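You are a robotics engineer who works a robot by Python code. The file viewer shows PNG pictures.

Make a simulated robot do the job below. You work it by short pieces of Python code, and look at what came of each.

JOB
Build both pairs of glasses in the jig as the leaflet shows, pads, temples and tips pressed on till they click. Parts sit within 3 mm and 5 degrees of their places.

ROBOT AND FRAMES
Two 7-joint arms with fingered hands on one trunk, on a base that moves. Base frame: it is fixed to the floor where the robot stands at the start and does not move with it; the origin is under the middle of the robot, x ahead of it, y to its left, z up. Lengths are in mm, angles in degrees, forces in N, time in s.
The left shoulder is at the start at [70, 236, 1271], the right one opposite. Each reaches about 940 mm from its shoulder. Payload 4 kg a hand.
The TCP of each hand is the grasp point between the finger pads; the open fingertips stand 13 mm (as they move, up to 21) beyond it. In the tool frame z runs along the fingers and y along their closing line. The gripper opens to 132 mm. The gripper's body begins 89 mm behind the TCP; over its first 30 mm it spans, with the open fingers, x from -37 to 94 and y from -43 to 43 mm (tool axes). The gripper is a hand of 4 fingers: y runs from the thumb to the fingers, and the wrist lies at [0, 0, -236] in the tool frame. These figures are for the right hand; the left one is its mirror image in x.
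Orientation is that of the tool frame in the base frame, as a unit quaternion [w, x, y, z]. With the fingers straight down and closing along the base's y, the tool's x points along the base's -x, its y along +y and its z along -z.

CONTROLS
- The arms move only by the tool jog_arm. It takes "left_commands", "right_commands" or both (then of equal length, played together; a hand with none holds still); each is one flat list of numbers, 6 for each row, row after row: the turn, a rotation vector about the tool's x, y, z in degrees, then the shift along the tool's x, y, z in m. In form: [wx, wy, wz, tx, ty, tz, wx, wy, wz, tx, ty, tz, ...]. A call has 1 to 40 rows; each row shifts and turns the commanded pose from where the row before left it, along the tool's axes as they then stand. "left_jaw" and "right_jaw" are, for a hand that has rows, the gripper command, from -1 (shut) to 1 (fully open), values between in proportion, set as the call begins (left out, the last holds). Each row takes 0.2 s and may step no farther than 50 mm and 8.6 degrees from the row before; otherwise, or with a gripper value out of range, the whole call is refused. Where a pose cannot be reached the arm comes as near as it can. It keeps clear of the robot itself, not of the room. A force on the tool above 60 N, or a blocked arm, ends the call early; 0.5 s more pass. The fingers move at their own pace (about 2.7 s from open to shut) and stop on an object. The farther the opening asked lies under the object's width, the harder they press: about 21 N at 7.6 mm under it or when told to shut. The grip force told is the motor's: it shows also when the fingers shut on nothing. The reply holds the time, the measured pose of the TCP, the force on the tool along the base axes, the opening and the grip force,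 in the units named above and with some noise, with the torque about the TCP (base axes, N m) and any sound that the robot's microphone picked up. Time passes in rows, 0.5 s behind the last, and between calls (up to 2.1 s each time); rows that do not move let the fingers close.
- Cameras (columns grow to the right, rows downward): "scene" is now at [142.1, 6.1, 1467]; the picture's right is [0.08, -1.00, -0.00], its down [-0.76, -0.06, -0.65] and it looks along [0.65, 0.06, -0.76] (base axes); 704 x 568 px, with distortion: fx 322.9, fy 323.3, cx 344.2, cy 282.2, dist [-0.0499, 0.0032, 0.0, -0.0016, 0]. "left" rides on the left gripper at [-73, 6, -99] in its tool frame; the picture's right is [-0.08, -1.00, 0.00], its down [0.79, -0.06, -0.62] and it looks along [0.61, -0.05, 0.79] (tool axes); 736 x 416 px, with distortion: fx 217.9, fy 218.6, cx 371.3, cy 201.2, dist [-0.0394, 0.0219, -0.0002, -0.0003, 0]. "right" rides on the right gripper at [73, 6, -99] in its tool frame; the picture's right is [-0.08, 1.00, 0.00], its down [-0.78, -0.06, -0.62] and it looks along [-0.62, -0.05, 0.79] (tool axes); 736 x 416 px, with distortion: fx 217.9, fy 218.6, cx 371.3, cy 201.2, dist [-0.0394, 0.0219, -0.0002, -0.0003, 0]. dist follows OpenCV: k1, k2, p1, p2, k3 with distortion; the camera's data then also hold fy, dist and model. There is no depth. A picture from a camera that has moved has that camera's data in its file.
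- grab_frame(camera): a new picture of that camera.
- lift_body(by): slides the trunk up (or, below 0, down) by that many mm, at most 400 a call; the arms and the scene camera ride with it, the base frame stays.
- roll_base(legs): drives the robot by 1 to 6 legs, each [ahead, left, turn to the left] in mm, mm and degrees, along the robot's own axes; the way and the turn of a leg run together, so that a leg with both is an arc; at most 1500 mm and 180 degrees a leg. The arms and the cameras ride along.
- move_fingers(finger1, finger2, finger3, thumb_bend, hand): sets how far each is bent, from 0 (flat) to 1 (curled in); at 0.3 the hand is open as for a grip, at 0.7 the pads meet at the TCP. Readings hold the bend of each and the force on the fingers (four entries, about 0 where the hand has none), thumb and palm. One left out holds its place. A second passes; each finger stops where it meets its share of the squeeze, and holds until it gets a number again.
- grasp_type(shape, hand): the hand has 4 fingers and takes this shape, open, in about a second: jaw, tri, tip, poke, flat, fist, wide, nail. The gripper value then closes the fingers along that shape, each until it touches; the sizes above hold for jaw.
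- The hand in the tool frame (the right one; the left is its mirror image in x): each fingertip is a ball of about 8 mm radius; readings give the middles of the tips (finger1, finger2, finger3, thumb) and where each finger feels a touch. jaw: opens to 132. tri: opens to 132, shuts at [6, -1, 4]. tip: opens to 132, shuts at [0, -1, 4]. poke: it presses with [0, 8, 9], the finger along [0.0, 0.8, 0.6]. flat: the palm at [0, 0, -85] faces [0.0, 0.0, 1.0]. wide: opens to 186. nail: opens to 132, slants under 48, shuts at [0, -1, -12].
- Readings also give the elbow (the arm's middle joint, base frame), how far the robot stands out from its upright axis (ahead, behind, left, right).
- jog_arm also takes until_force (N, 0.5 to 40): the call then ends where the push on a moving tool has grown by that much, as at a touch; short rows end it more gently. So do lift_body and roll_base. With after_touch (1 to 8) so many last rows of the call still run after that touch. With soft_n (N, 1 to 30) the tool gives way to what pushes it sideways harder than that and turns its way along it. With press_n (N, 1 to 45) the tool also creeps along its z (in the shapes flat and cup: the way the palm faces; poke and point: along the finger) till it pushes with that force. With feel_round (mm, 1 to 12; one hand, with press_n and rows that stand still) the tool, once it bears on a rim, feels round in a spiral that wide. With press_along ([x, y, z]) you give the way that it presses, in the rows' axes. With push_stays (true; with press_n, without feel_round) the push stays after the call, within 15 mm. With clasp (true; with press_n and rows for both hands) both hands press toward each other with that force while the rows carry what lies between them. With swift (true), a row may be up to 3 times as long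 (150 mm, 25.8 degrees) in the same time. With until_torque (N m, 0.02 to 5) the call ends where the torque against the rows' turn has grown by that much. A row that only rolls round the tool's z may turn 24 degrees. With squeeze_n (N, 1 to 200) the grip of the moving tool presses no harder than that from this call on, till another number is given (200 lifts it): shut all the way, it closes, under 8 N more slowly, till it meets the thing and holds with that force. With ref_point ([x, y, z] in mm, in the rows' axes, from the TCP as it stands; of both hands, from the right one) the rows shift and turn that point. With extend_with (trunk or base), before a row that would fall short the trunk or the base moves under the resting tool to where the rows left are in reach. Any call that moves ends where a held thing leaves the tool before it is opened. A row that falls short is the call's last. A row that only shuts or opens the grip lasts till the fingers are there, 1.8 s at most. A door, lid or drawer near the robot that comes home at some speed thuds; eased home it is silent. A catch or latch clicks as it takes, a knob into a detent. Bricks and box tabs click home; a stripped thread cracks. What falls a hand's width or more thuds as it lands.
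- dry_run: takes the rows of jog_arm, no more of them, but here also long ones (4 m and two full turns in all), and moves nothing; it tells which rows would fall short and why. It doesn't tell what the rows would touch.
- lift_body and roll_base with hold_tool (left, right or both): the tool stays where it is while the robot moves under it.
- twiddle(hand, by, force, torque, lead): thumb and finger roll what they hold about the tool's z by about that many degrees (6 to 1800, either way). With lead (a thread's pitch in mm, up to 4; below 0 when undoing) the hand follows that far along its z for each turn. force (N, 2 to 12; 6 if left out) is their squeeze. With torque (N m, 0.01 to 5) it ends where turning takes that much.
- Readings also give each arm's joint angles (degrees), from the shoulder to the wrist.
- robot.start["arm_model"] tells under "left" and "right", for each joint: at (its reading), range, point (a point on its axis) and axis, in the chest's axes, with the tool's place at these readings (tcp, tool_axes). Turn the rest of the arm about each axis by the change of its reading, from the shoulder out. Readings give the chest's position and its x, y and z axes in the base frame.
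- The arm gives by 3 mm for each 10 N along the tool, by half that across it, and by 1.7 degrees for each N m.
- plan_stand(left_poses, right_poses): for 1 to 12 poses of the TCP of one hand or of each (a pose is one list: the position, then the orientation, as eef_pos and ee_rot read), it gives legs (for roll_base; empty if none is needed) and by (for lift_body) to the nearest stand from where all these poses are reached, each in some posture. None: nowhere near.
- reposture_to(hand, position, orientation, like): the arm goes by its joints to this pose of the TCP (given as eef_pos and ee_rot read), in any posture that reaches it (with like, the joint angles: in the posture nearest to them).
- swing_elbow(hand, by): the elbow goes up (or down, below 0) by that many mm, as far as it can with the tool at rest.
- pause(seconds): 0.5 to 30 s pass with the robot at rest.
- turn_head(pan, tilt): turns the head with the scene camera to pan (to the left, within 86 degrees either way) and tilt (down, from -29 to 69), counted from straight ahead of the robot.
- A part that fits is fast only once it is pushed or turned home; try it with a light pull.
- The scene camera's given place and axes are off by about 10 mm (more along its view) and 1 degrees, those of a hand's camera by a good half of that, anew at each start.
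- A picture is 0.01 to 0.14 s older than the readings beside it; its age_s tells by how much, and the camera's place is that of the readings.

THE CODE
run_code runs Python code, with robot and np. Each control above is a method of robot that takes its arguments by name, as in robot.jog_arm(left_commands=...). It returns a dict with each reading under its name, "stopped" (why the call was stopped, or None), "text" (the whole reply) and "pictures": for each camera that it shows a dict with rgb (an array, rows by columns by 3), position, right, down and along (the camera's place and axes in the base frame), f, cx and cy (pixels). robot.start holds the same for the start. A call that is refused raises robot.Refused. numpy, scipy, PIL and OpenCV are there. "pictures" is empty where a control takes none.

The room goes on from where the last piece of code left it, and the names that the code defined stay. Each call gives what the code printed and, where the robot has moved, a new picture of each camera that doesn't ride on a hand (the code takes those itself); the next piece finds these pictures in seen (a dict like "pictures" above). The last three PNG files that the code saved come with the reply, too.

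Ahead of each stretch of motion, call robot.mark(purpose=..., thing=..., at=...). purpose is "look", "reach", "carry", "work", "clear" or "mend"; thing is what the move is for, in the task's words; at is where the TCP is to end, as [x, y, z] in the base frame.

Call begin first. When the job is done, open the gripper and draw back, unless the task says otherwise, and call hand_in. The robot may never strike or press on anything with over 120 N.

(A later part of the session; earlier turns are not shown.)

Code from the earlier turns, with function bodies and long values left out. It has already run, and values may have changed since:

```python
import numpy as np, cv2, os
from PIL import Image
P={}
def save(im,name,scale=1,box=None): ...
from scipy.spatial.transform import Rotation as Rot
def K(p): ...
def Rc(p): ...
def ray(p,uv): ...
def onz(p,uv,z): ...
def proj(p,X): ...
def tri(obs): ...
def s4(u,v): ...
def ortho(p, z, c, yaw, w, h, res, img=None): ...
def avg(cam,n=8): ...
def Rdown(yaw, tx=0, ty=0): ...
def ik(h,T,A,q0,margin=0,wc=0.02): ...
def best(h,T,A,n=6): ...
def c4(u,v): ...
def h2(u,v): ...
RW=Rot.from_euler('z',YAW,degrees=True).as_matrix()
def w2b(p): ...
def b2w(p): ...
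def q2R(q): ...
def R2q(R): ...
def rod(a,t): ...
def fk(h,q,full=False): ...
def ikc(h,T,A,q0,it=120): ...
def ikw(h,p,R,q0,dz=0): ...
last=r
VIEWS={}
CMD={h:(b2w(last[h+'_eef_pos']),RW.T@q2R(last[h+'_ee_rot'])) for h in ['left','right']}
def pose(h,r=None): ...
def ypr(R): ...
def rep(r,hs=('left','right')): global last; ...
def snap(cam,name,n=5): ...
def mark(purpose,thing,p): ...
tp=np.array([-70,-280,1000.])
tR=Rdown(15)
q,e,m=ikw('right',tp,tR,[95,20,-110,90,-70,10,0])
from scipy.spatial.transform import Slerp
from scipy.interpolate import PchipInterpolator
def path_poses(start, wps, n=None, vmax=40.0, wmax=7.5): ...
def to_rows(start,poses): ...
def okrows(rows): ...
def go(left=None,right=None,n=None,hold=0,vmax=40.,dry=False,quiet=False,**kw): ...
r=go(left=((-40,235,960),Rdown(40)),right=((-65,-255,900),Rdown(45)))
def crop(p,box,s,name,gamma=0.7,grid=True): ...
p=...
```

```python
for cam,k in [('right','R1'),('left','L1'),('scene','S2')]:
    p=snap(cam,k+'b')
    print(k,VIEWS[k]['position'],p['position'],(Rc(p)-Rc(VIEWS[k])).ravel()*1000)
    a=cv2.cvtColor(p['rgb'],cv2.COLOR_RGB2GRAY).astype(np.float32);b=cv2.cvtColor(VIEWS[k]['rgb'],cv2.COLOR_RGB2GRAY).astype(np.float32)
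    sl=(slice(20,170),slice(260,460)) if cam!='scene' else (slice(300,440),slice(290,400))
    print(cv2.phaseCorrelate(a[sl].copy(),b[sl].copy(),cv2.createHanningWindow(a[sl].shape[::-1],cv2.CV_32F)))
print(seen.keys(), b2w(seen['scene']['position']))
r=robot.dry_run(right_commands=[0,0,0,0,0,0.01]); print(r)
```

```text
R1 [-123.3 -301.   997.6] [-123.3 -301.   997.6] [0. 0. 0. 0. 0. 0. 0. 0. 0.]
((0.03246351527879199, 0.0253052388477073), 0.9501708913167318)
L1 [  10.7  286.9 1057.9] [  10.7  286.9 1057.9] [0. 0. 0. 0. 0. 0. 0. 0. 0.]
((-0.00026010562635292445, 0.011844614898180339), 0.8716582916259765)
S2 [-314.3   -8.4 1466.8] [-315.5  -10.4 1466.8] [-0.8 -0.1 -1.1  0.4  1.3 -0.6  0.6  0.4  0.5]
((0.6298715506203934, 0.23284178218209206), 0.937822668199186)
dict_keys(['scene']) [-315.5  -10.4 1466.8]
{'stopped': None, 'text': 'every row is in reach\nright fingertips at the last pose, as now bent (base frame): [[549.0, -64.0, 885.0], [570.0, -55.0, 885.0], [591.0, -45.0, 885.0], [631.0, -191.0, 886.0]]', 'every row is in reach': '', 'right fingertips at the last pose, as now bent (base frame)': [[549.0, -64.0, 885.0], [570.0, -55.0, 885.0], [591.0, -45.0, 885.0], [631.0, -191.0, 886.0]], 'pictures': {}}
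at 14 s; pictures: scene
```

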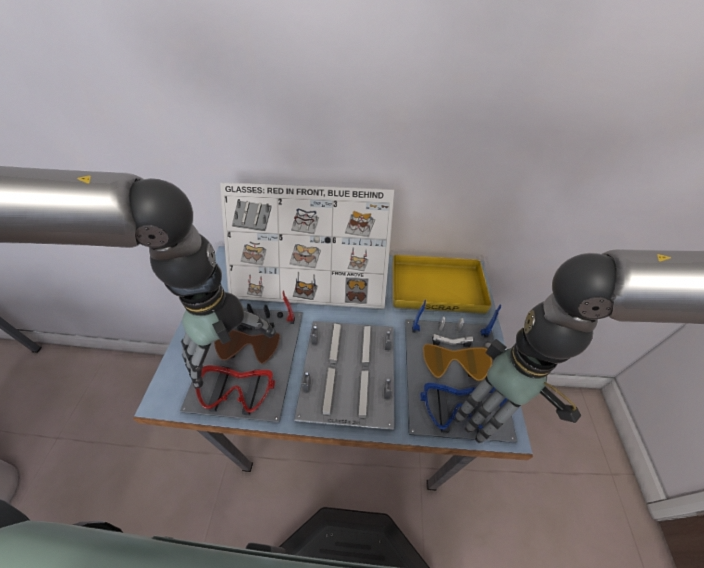

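```python
crop(VIEWS['R0'],(315,55,520,300),6,'a.png',0.6)
crop(VIEWS['L0'],(220,0,520,170),5,'b.png')
crop(VIEWS['R0'],(500,90,736,260),6,'c.png',0.7)
```

```text
at 14 s; pictures: a.png, b.png, c.png
```

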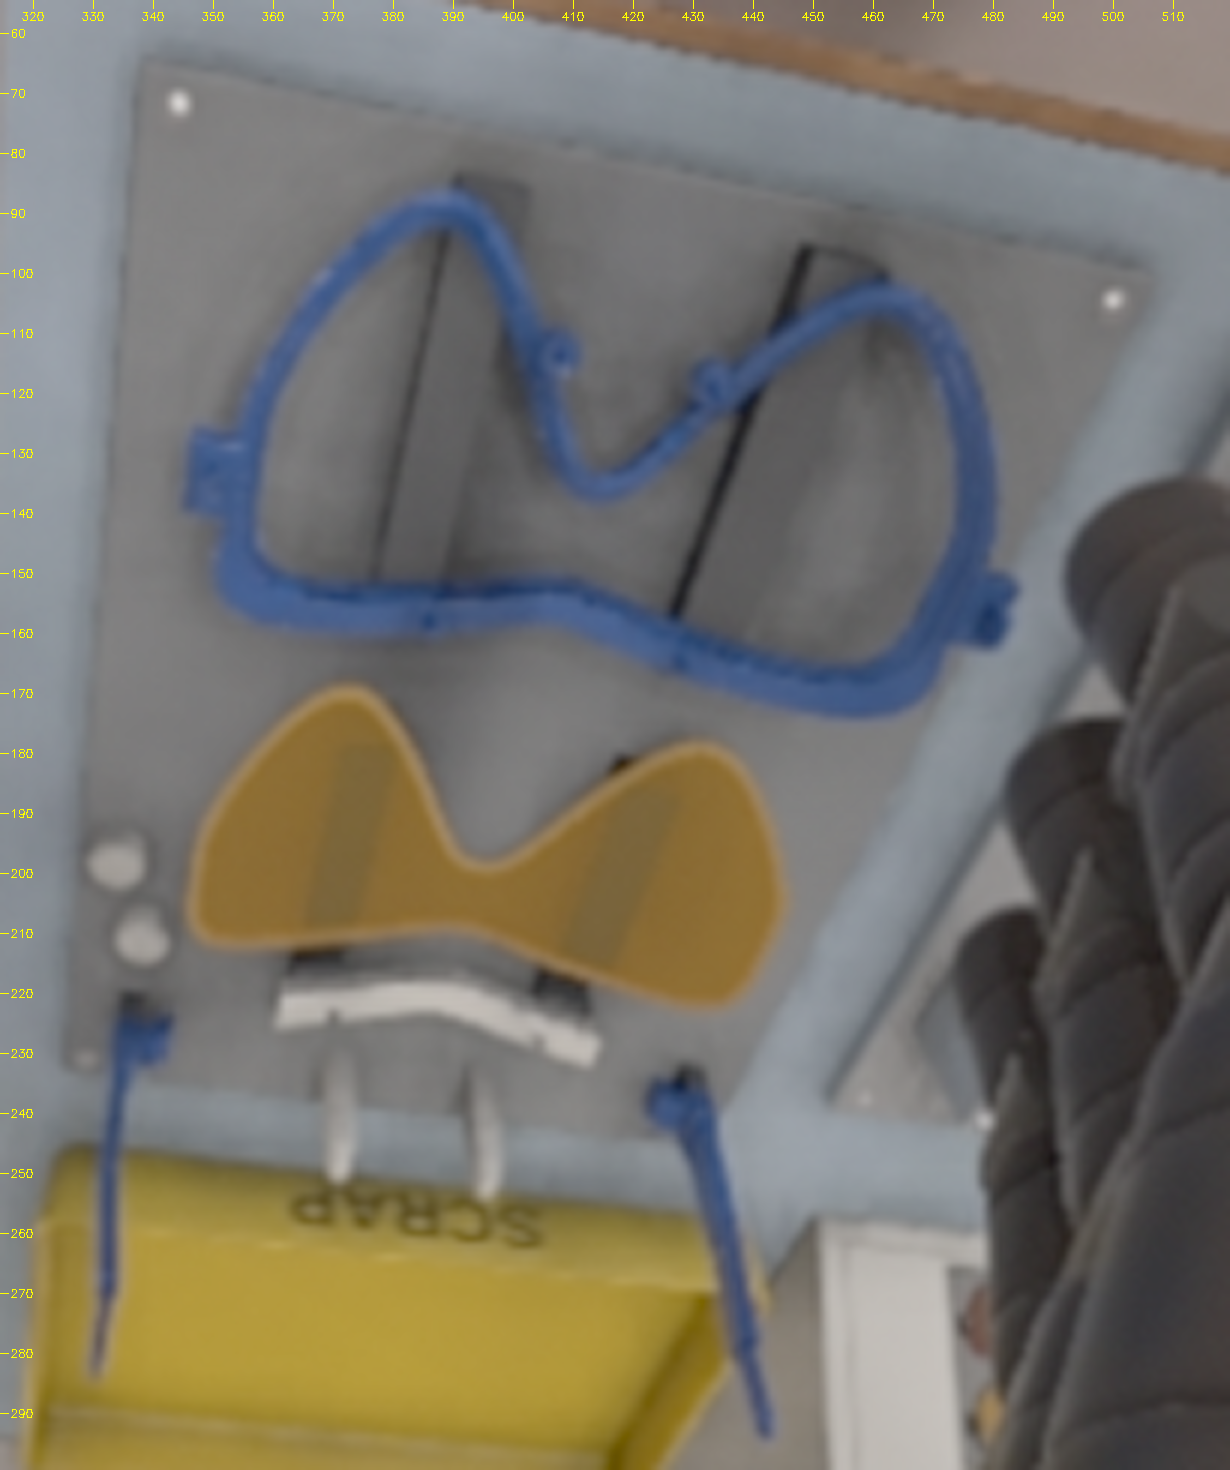

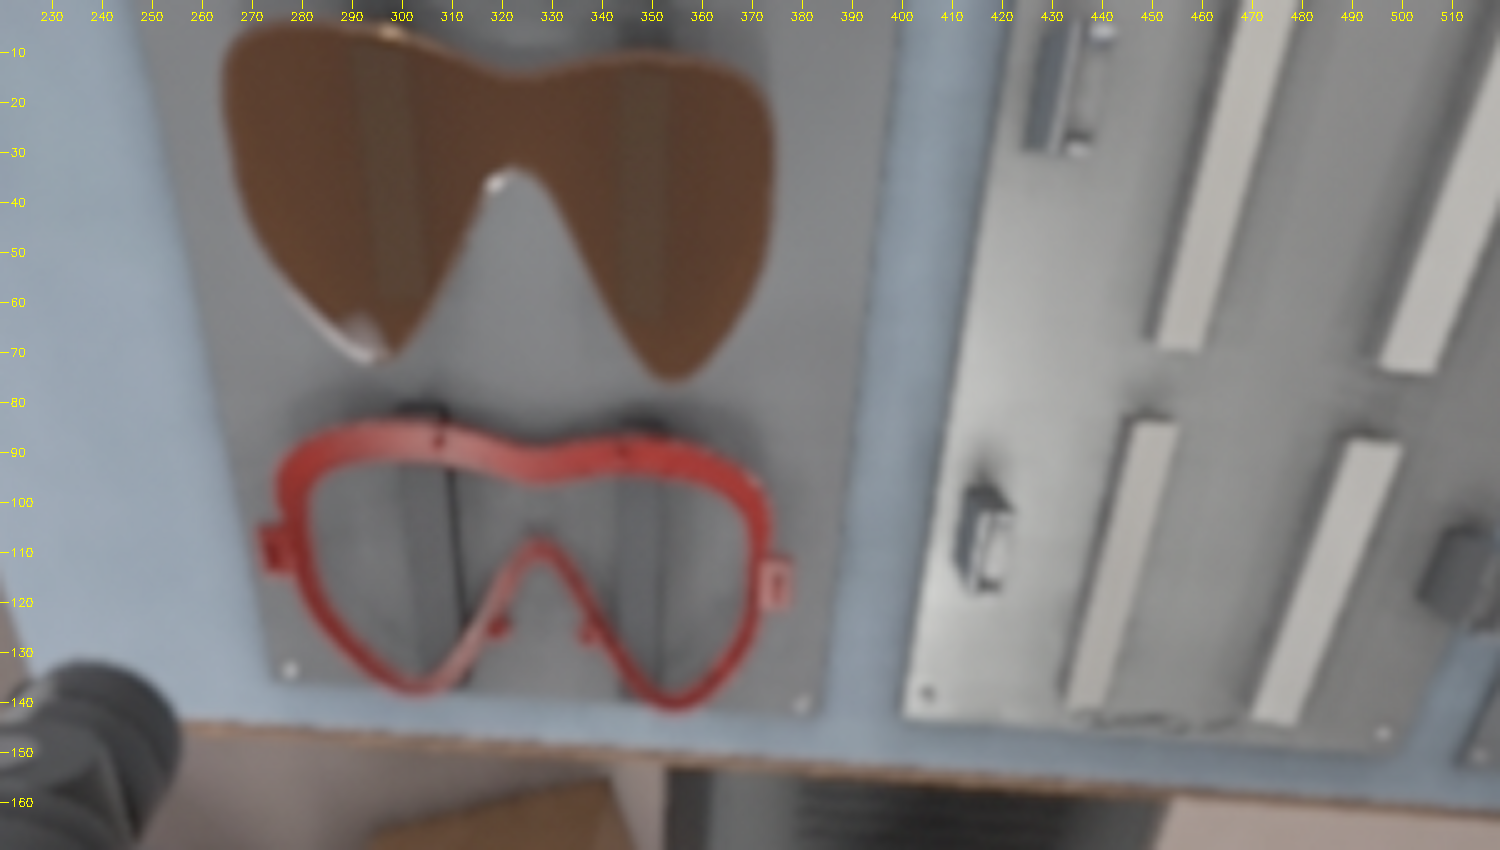

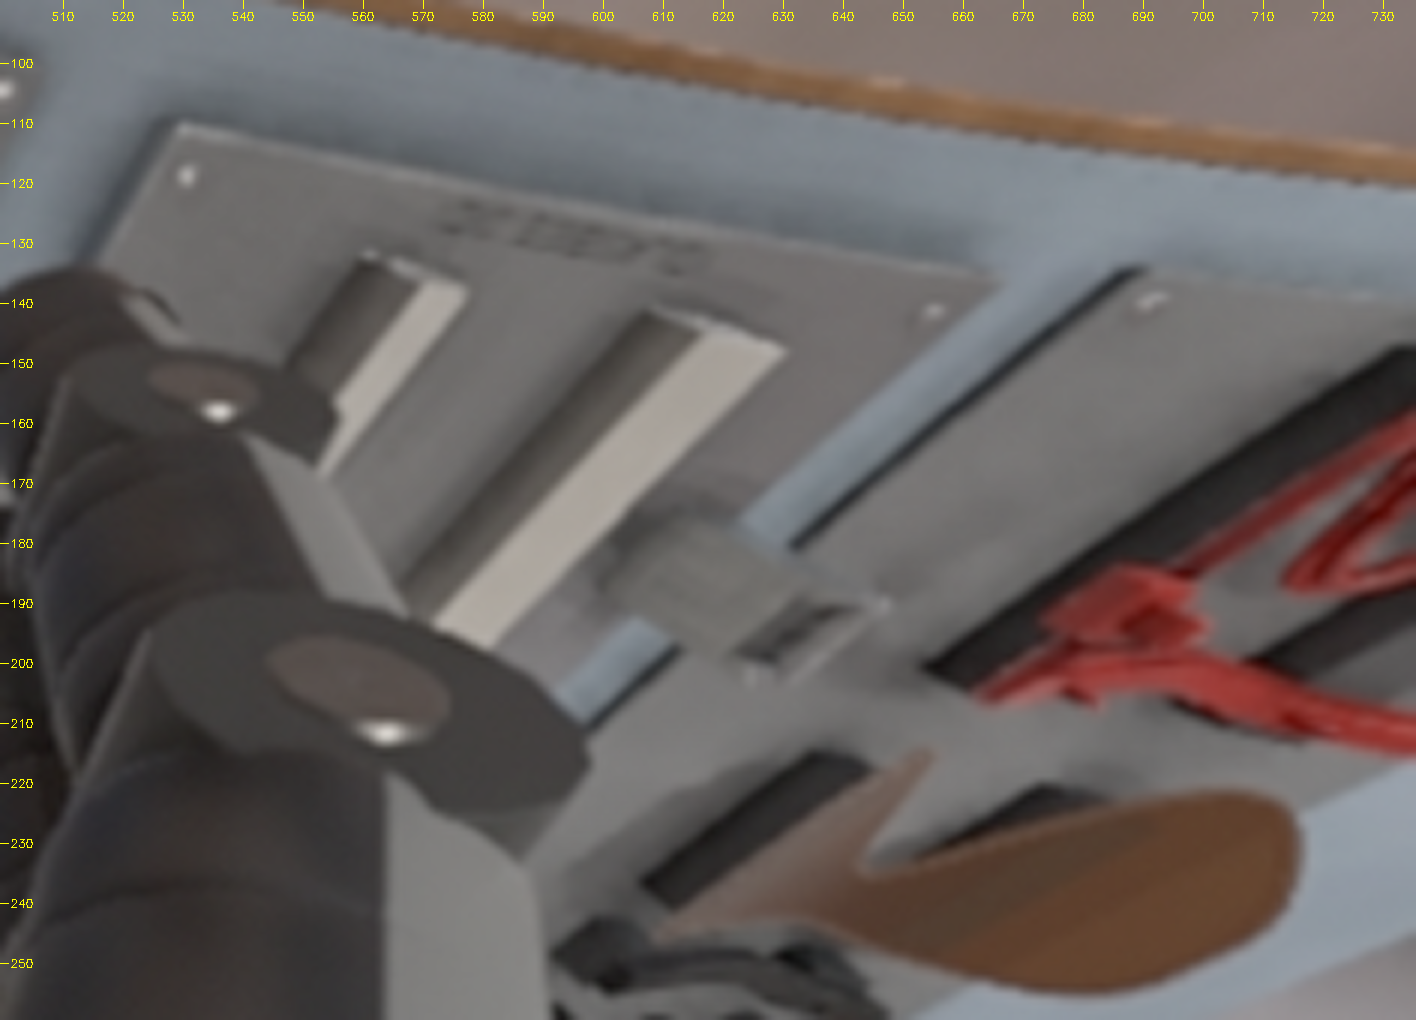

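```python
def sync(h,a=1.0):
    p,R=pose(h);p0,R0=CMD[h]
    CMD[h]=(p0+a*(p-p0),R0@Rot.from_rotvec(a*Rot.from_matrix(R0.T@R).as_rotvec()).as_matrix())
sync('left');sync('right',.5)
mark('reach','the blue and the red frame',(-62,-250,880))
r=go(left=((-62,245,885),Rdown(90)),right=((-62,-250,880),Rdown(90)))
p=snap('right','R2'); save(p['rgb'],'r.png',2)
p=snap('left','L2'); save(p['rgb'],'l.png',2)
```

```text
t 16.1 stopped None []
  left W [-59.  244.6 886.1] ypr [90.   0.4 -0.2] F [ 0.3 -0.1  0.6] w 131.8 g 0.0 q [ 106.   54. -125.  128.  -67.   -6.  -20.]
  right W [ -61.9 -249.6  880.6] ypr [90.3 -0.2 -0.3] F [0.4 1.1 0.2] w 131.9 g 0.0 q [ 104.   48. -124.  128.  -66.   -6.  -15.]
  >> left joints allow a turn about the tool's z of: [150.0, -190.0]
  >> right joints allow a turn about the tool's z of: [190.0, -160.0]
at 16 s; pictures: scene, r.png, l.png
```

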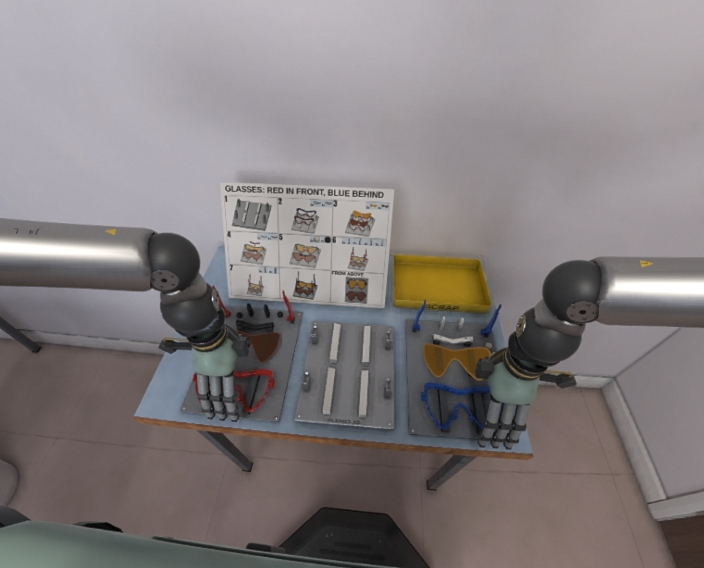

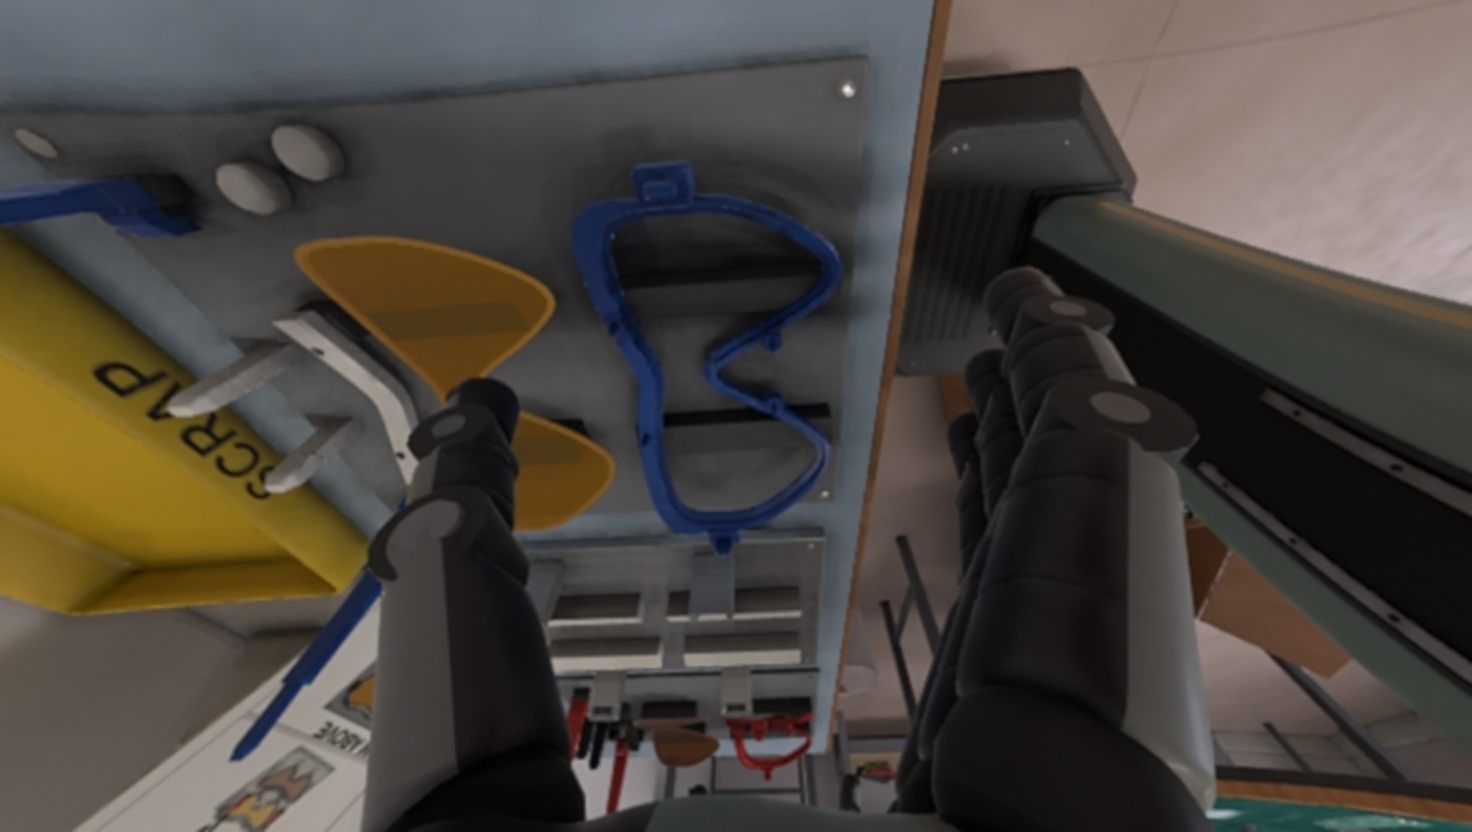

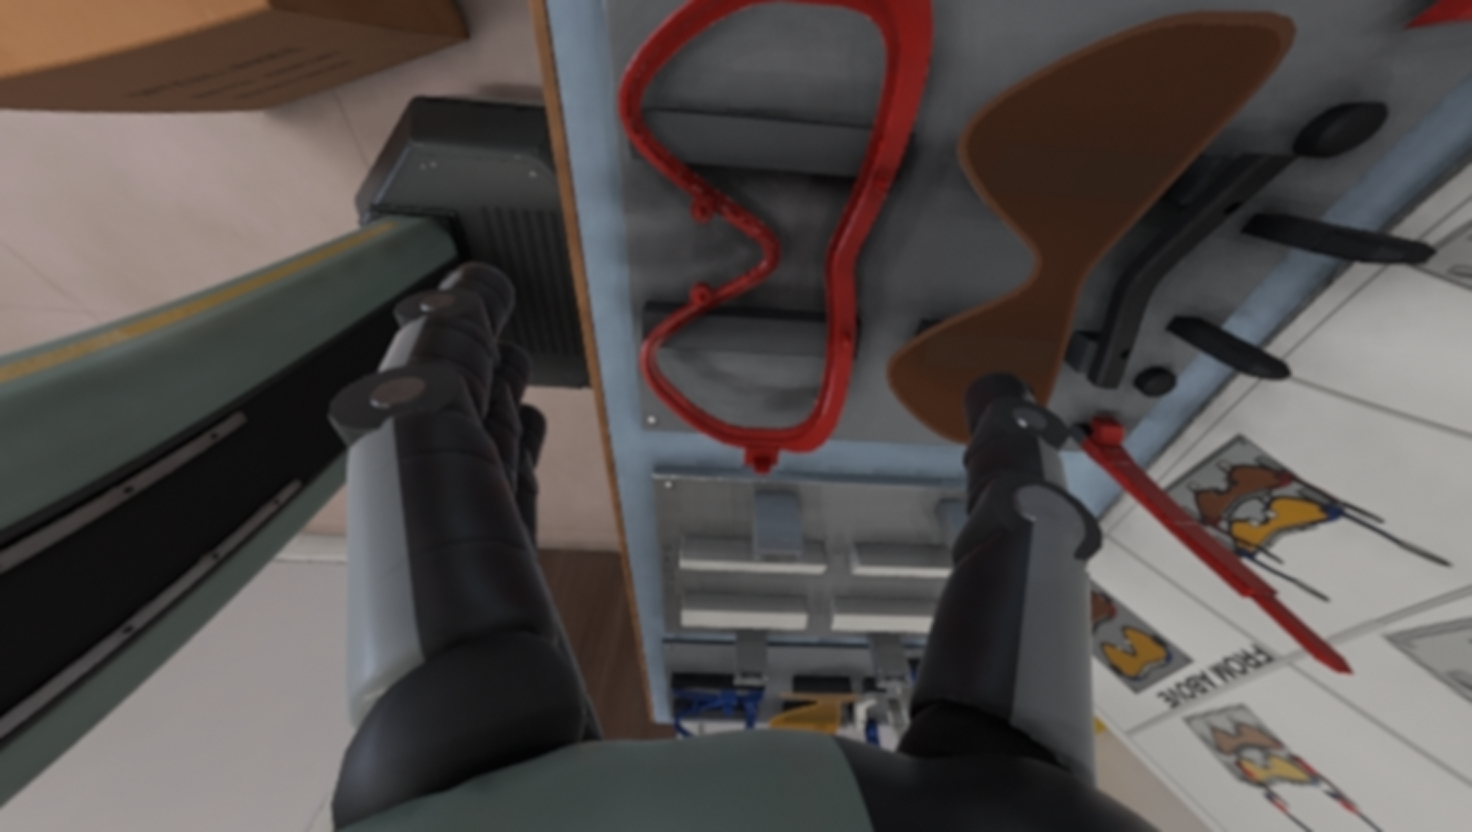

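```python
LOG=[]
def cams():
    out={}
    for h in ['left','right']:
        p=robot.grab_frame(camera=h)['pictures'][h]
        out[h]=(b2w(p['position']),Rc(p)@RW)
    return out
LOG.append((last,cams()))
for h in ['right','left']:
    r=robot.grasp_type(shape='tip',hand=h); rep(r); LOG.append((r,cams()))
    print(r[h+'_fingertips'],r[h+'_bend'])
for r,c in LOG:
    for h in ['left','right']:
        print(h,pose(h,r)[0],c[h][0],c[h][1][2]*1000,r[h+'_joint angles'])
    print(r['chest position'],r['robot x, y, heading'])
p=snap('right','R2b'); save(p['rgb'],'r.png',2)
p=snap('left','L2b'); save(p['rgb'],'l.png',2)
```

```text
t 17.0 stopped None []
  left W [-58.8 244.8 886.5] ypr [90.2  0.3 -0.1] F [ 0.1 -0.5 -0.2] w 131.8 g 0.1 q [ 106.   54. -125.  128.  -67.   -6.  -20.]
  right W [ -61.8 -249.6  880.6] ypr [90.3 -0.2 -0.3] F [-0.2  0.7  0.3] w 132.0 g 0.0 q [ 104.   48. -124.  128.  -66.   -6.  -15.]
[[22.4, 99.9, -10.2], [0.9, 74.2, 4.7], [-22.7, 99.2, -10.2], [-0.4, -75.1, 3.5]] [0.04, 0.3, 0.04, 0.28]
t 17.9 stopped None []
  left W [-58.9 244.7 886.5] ypr [90.2  0.3 -0.1] F [-0.9 -0.1 -0.2] w 131.9 g 0.0 q [ 106.   54. -125.  128.  -67.   -6.  -20.]
  right W [ -61.8 -249.6  880.6] ypr [90.3 -0.2 -0.3] F [ 0.4  0.1 -0.4] w 131.9 g 0.2 q [ 104.   48. -124.  128.  -66.   -6.  -15.]
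[[-23.1, 101.3, -10.6], [0.0, 74.6, 4.4], [22.4, 100.8, -10.8], [-0.1, -76.0, 4.0]] [0.02, 0.3, 0.02, 0.28]
left [-59.  244.6 886.1] [-68.4 317.9 984.4] [  55.  -612.7 -788.4] [105.9, 53.6, -124.8, 127.9, -66.9, -6.2, -19.7]
right [ -61.9 -249.6  880.6] [ -67.9 -323.   977.8] [  41.   620.2 -783.3] [104.4, 48.3, -124.1, 127.7, -65.5, -6.1, -15.1]
[321.6, 238.0, 1269.7] [318.2, 237.1, -20.6]
left [-58.8 244.8 886.5] [-68.2 318.  984.7] [  54.9 -612.9 -788.3] [105.9, 53.6, -124.8, 127.9, -66.9, -6.1, -19.7]
right [ -61.8 -249.6  880.6] [ -68.  -322.9  977.9] [  42.   619.7 -783.7] [104.4, 48.3, -124.1, 127.7, -65.5, -6.1, -15.0]
[321.7, 238.2, 1269.7] [318.2, 237.1, -20.6]
left [-58.9 244.7 886.5] [-68.2 318.  984.7] [  54.7 -612.9 -788.3] [105.9, 53.6, -124.8, 127.9, -66.9, -6.1, -19.7]
right [ -61.8 -249.6  880.6] [ -67.9 -323.   977.9] [  42.1  619.7 -783.7] [104.4, 48.3, -124.1, 127.7, -65.5, -6.1, -15.0]
[321.7, 238.1, 1269.7] [318.2, 237.1, -20.7]
at 18 s; pictures: scene, r.png, l.png
```

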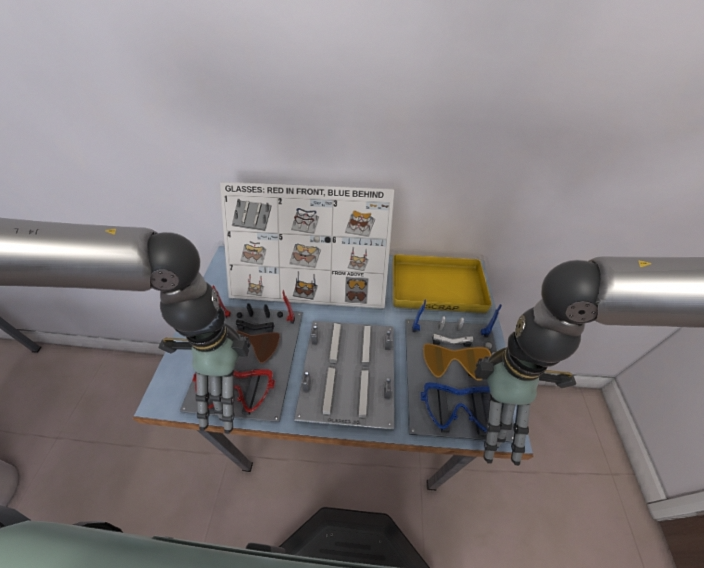

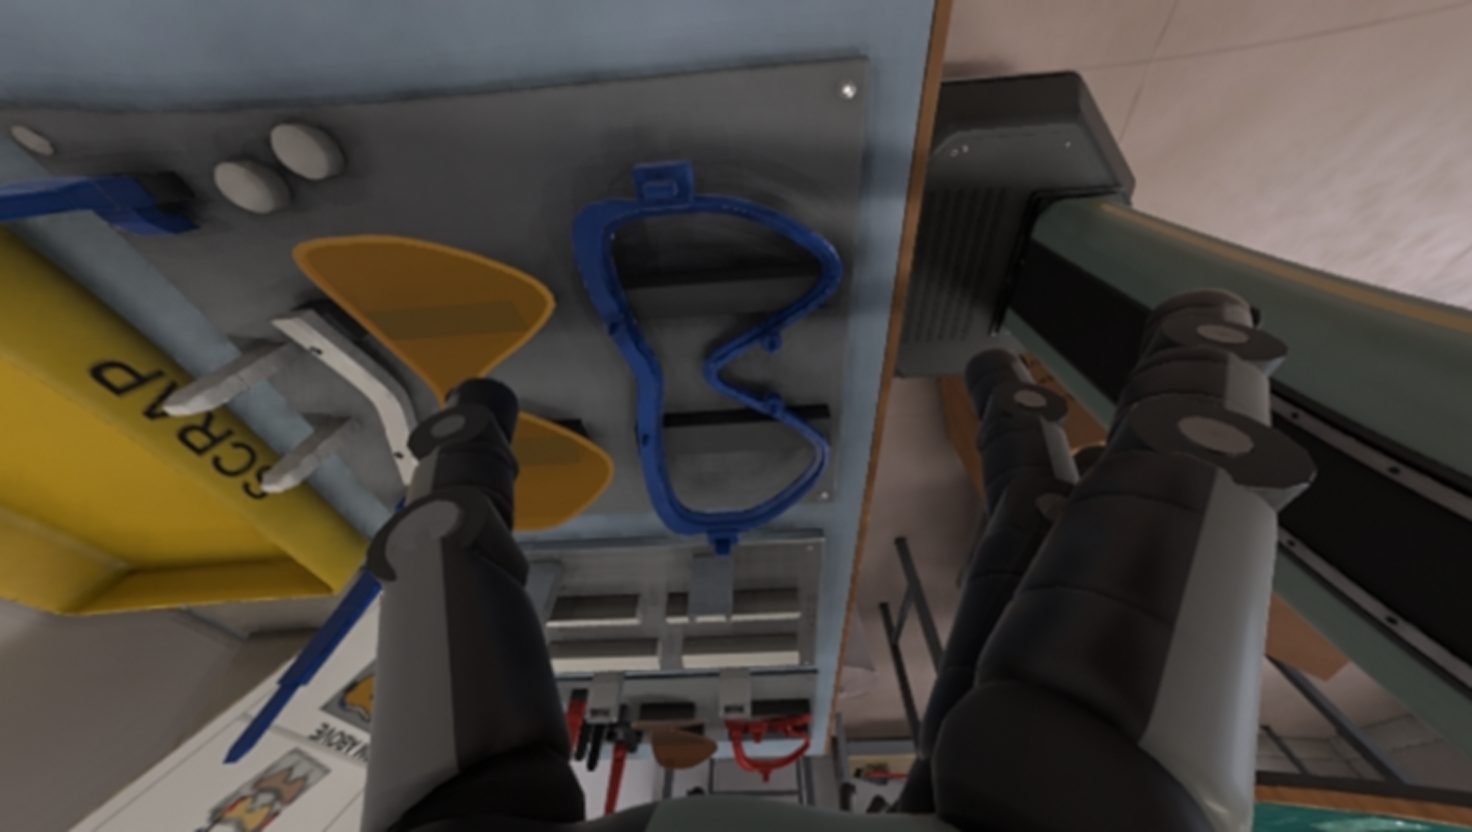

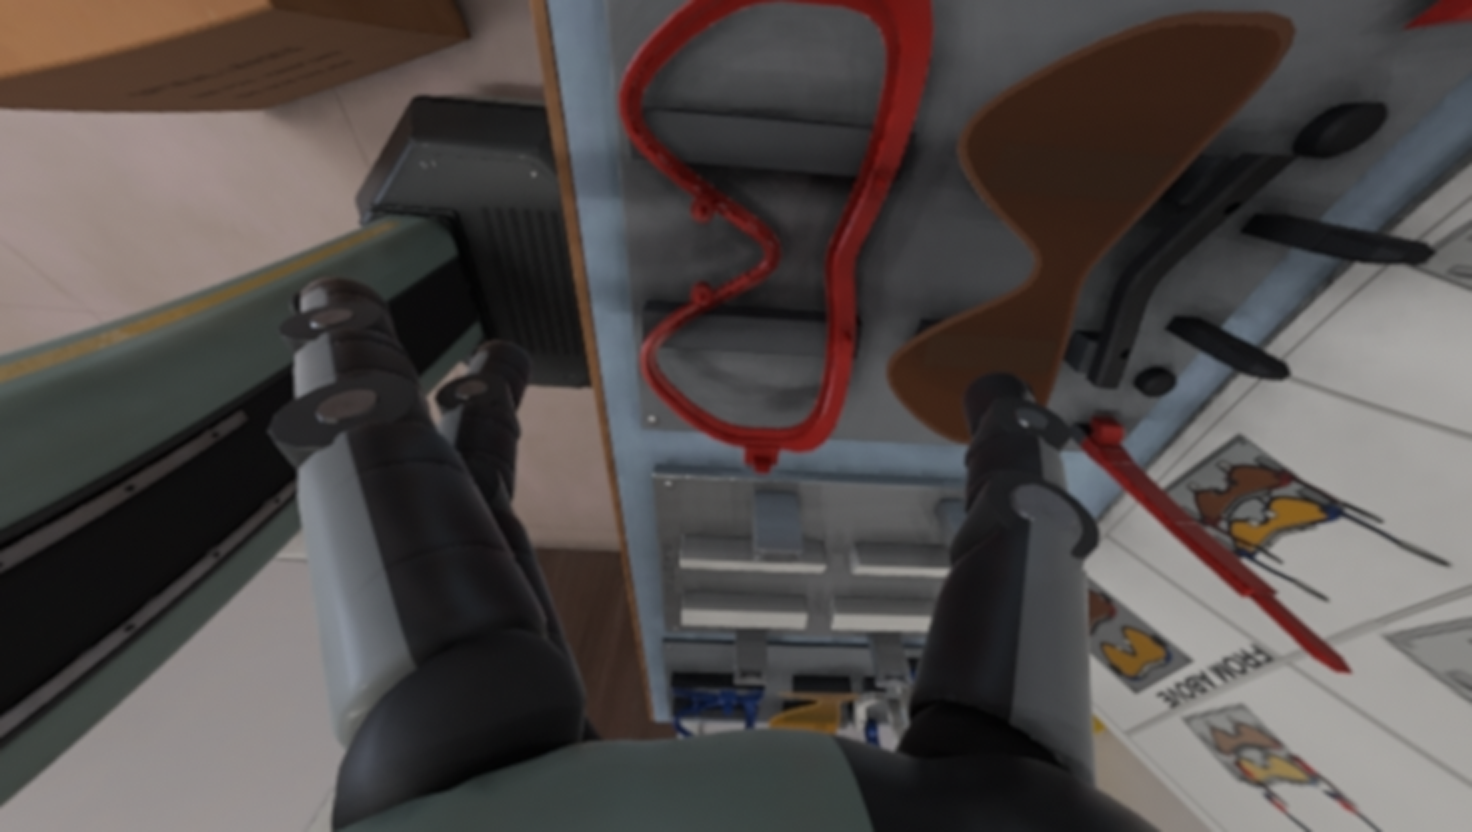

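```python
crop(VIEWS['R2b'],(260,20,450,285),6,'a.png',0.6)
crop(VIEWS['R2b'],(260,255,440,400),8,'b.png',0.7)
crop(VIEWS['L2b'],(300,70,490,350),6,'c.png',0.7)
```

```text
at 18 s; pictures: a.png, b.png, c.png
```

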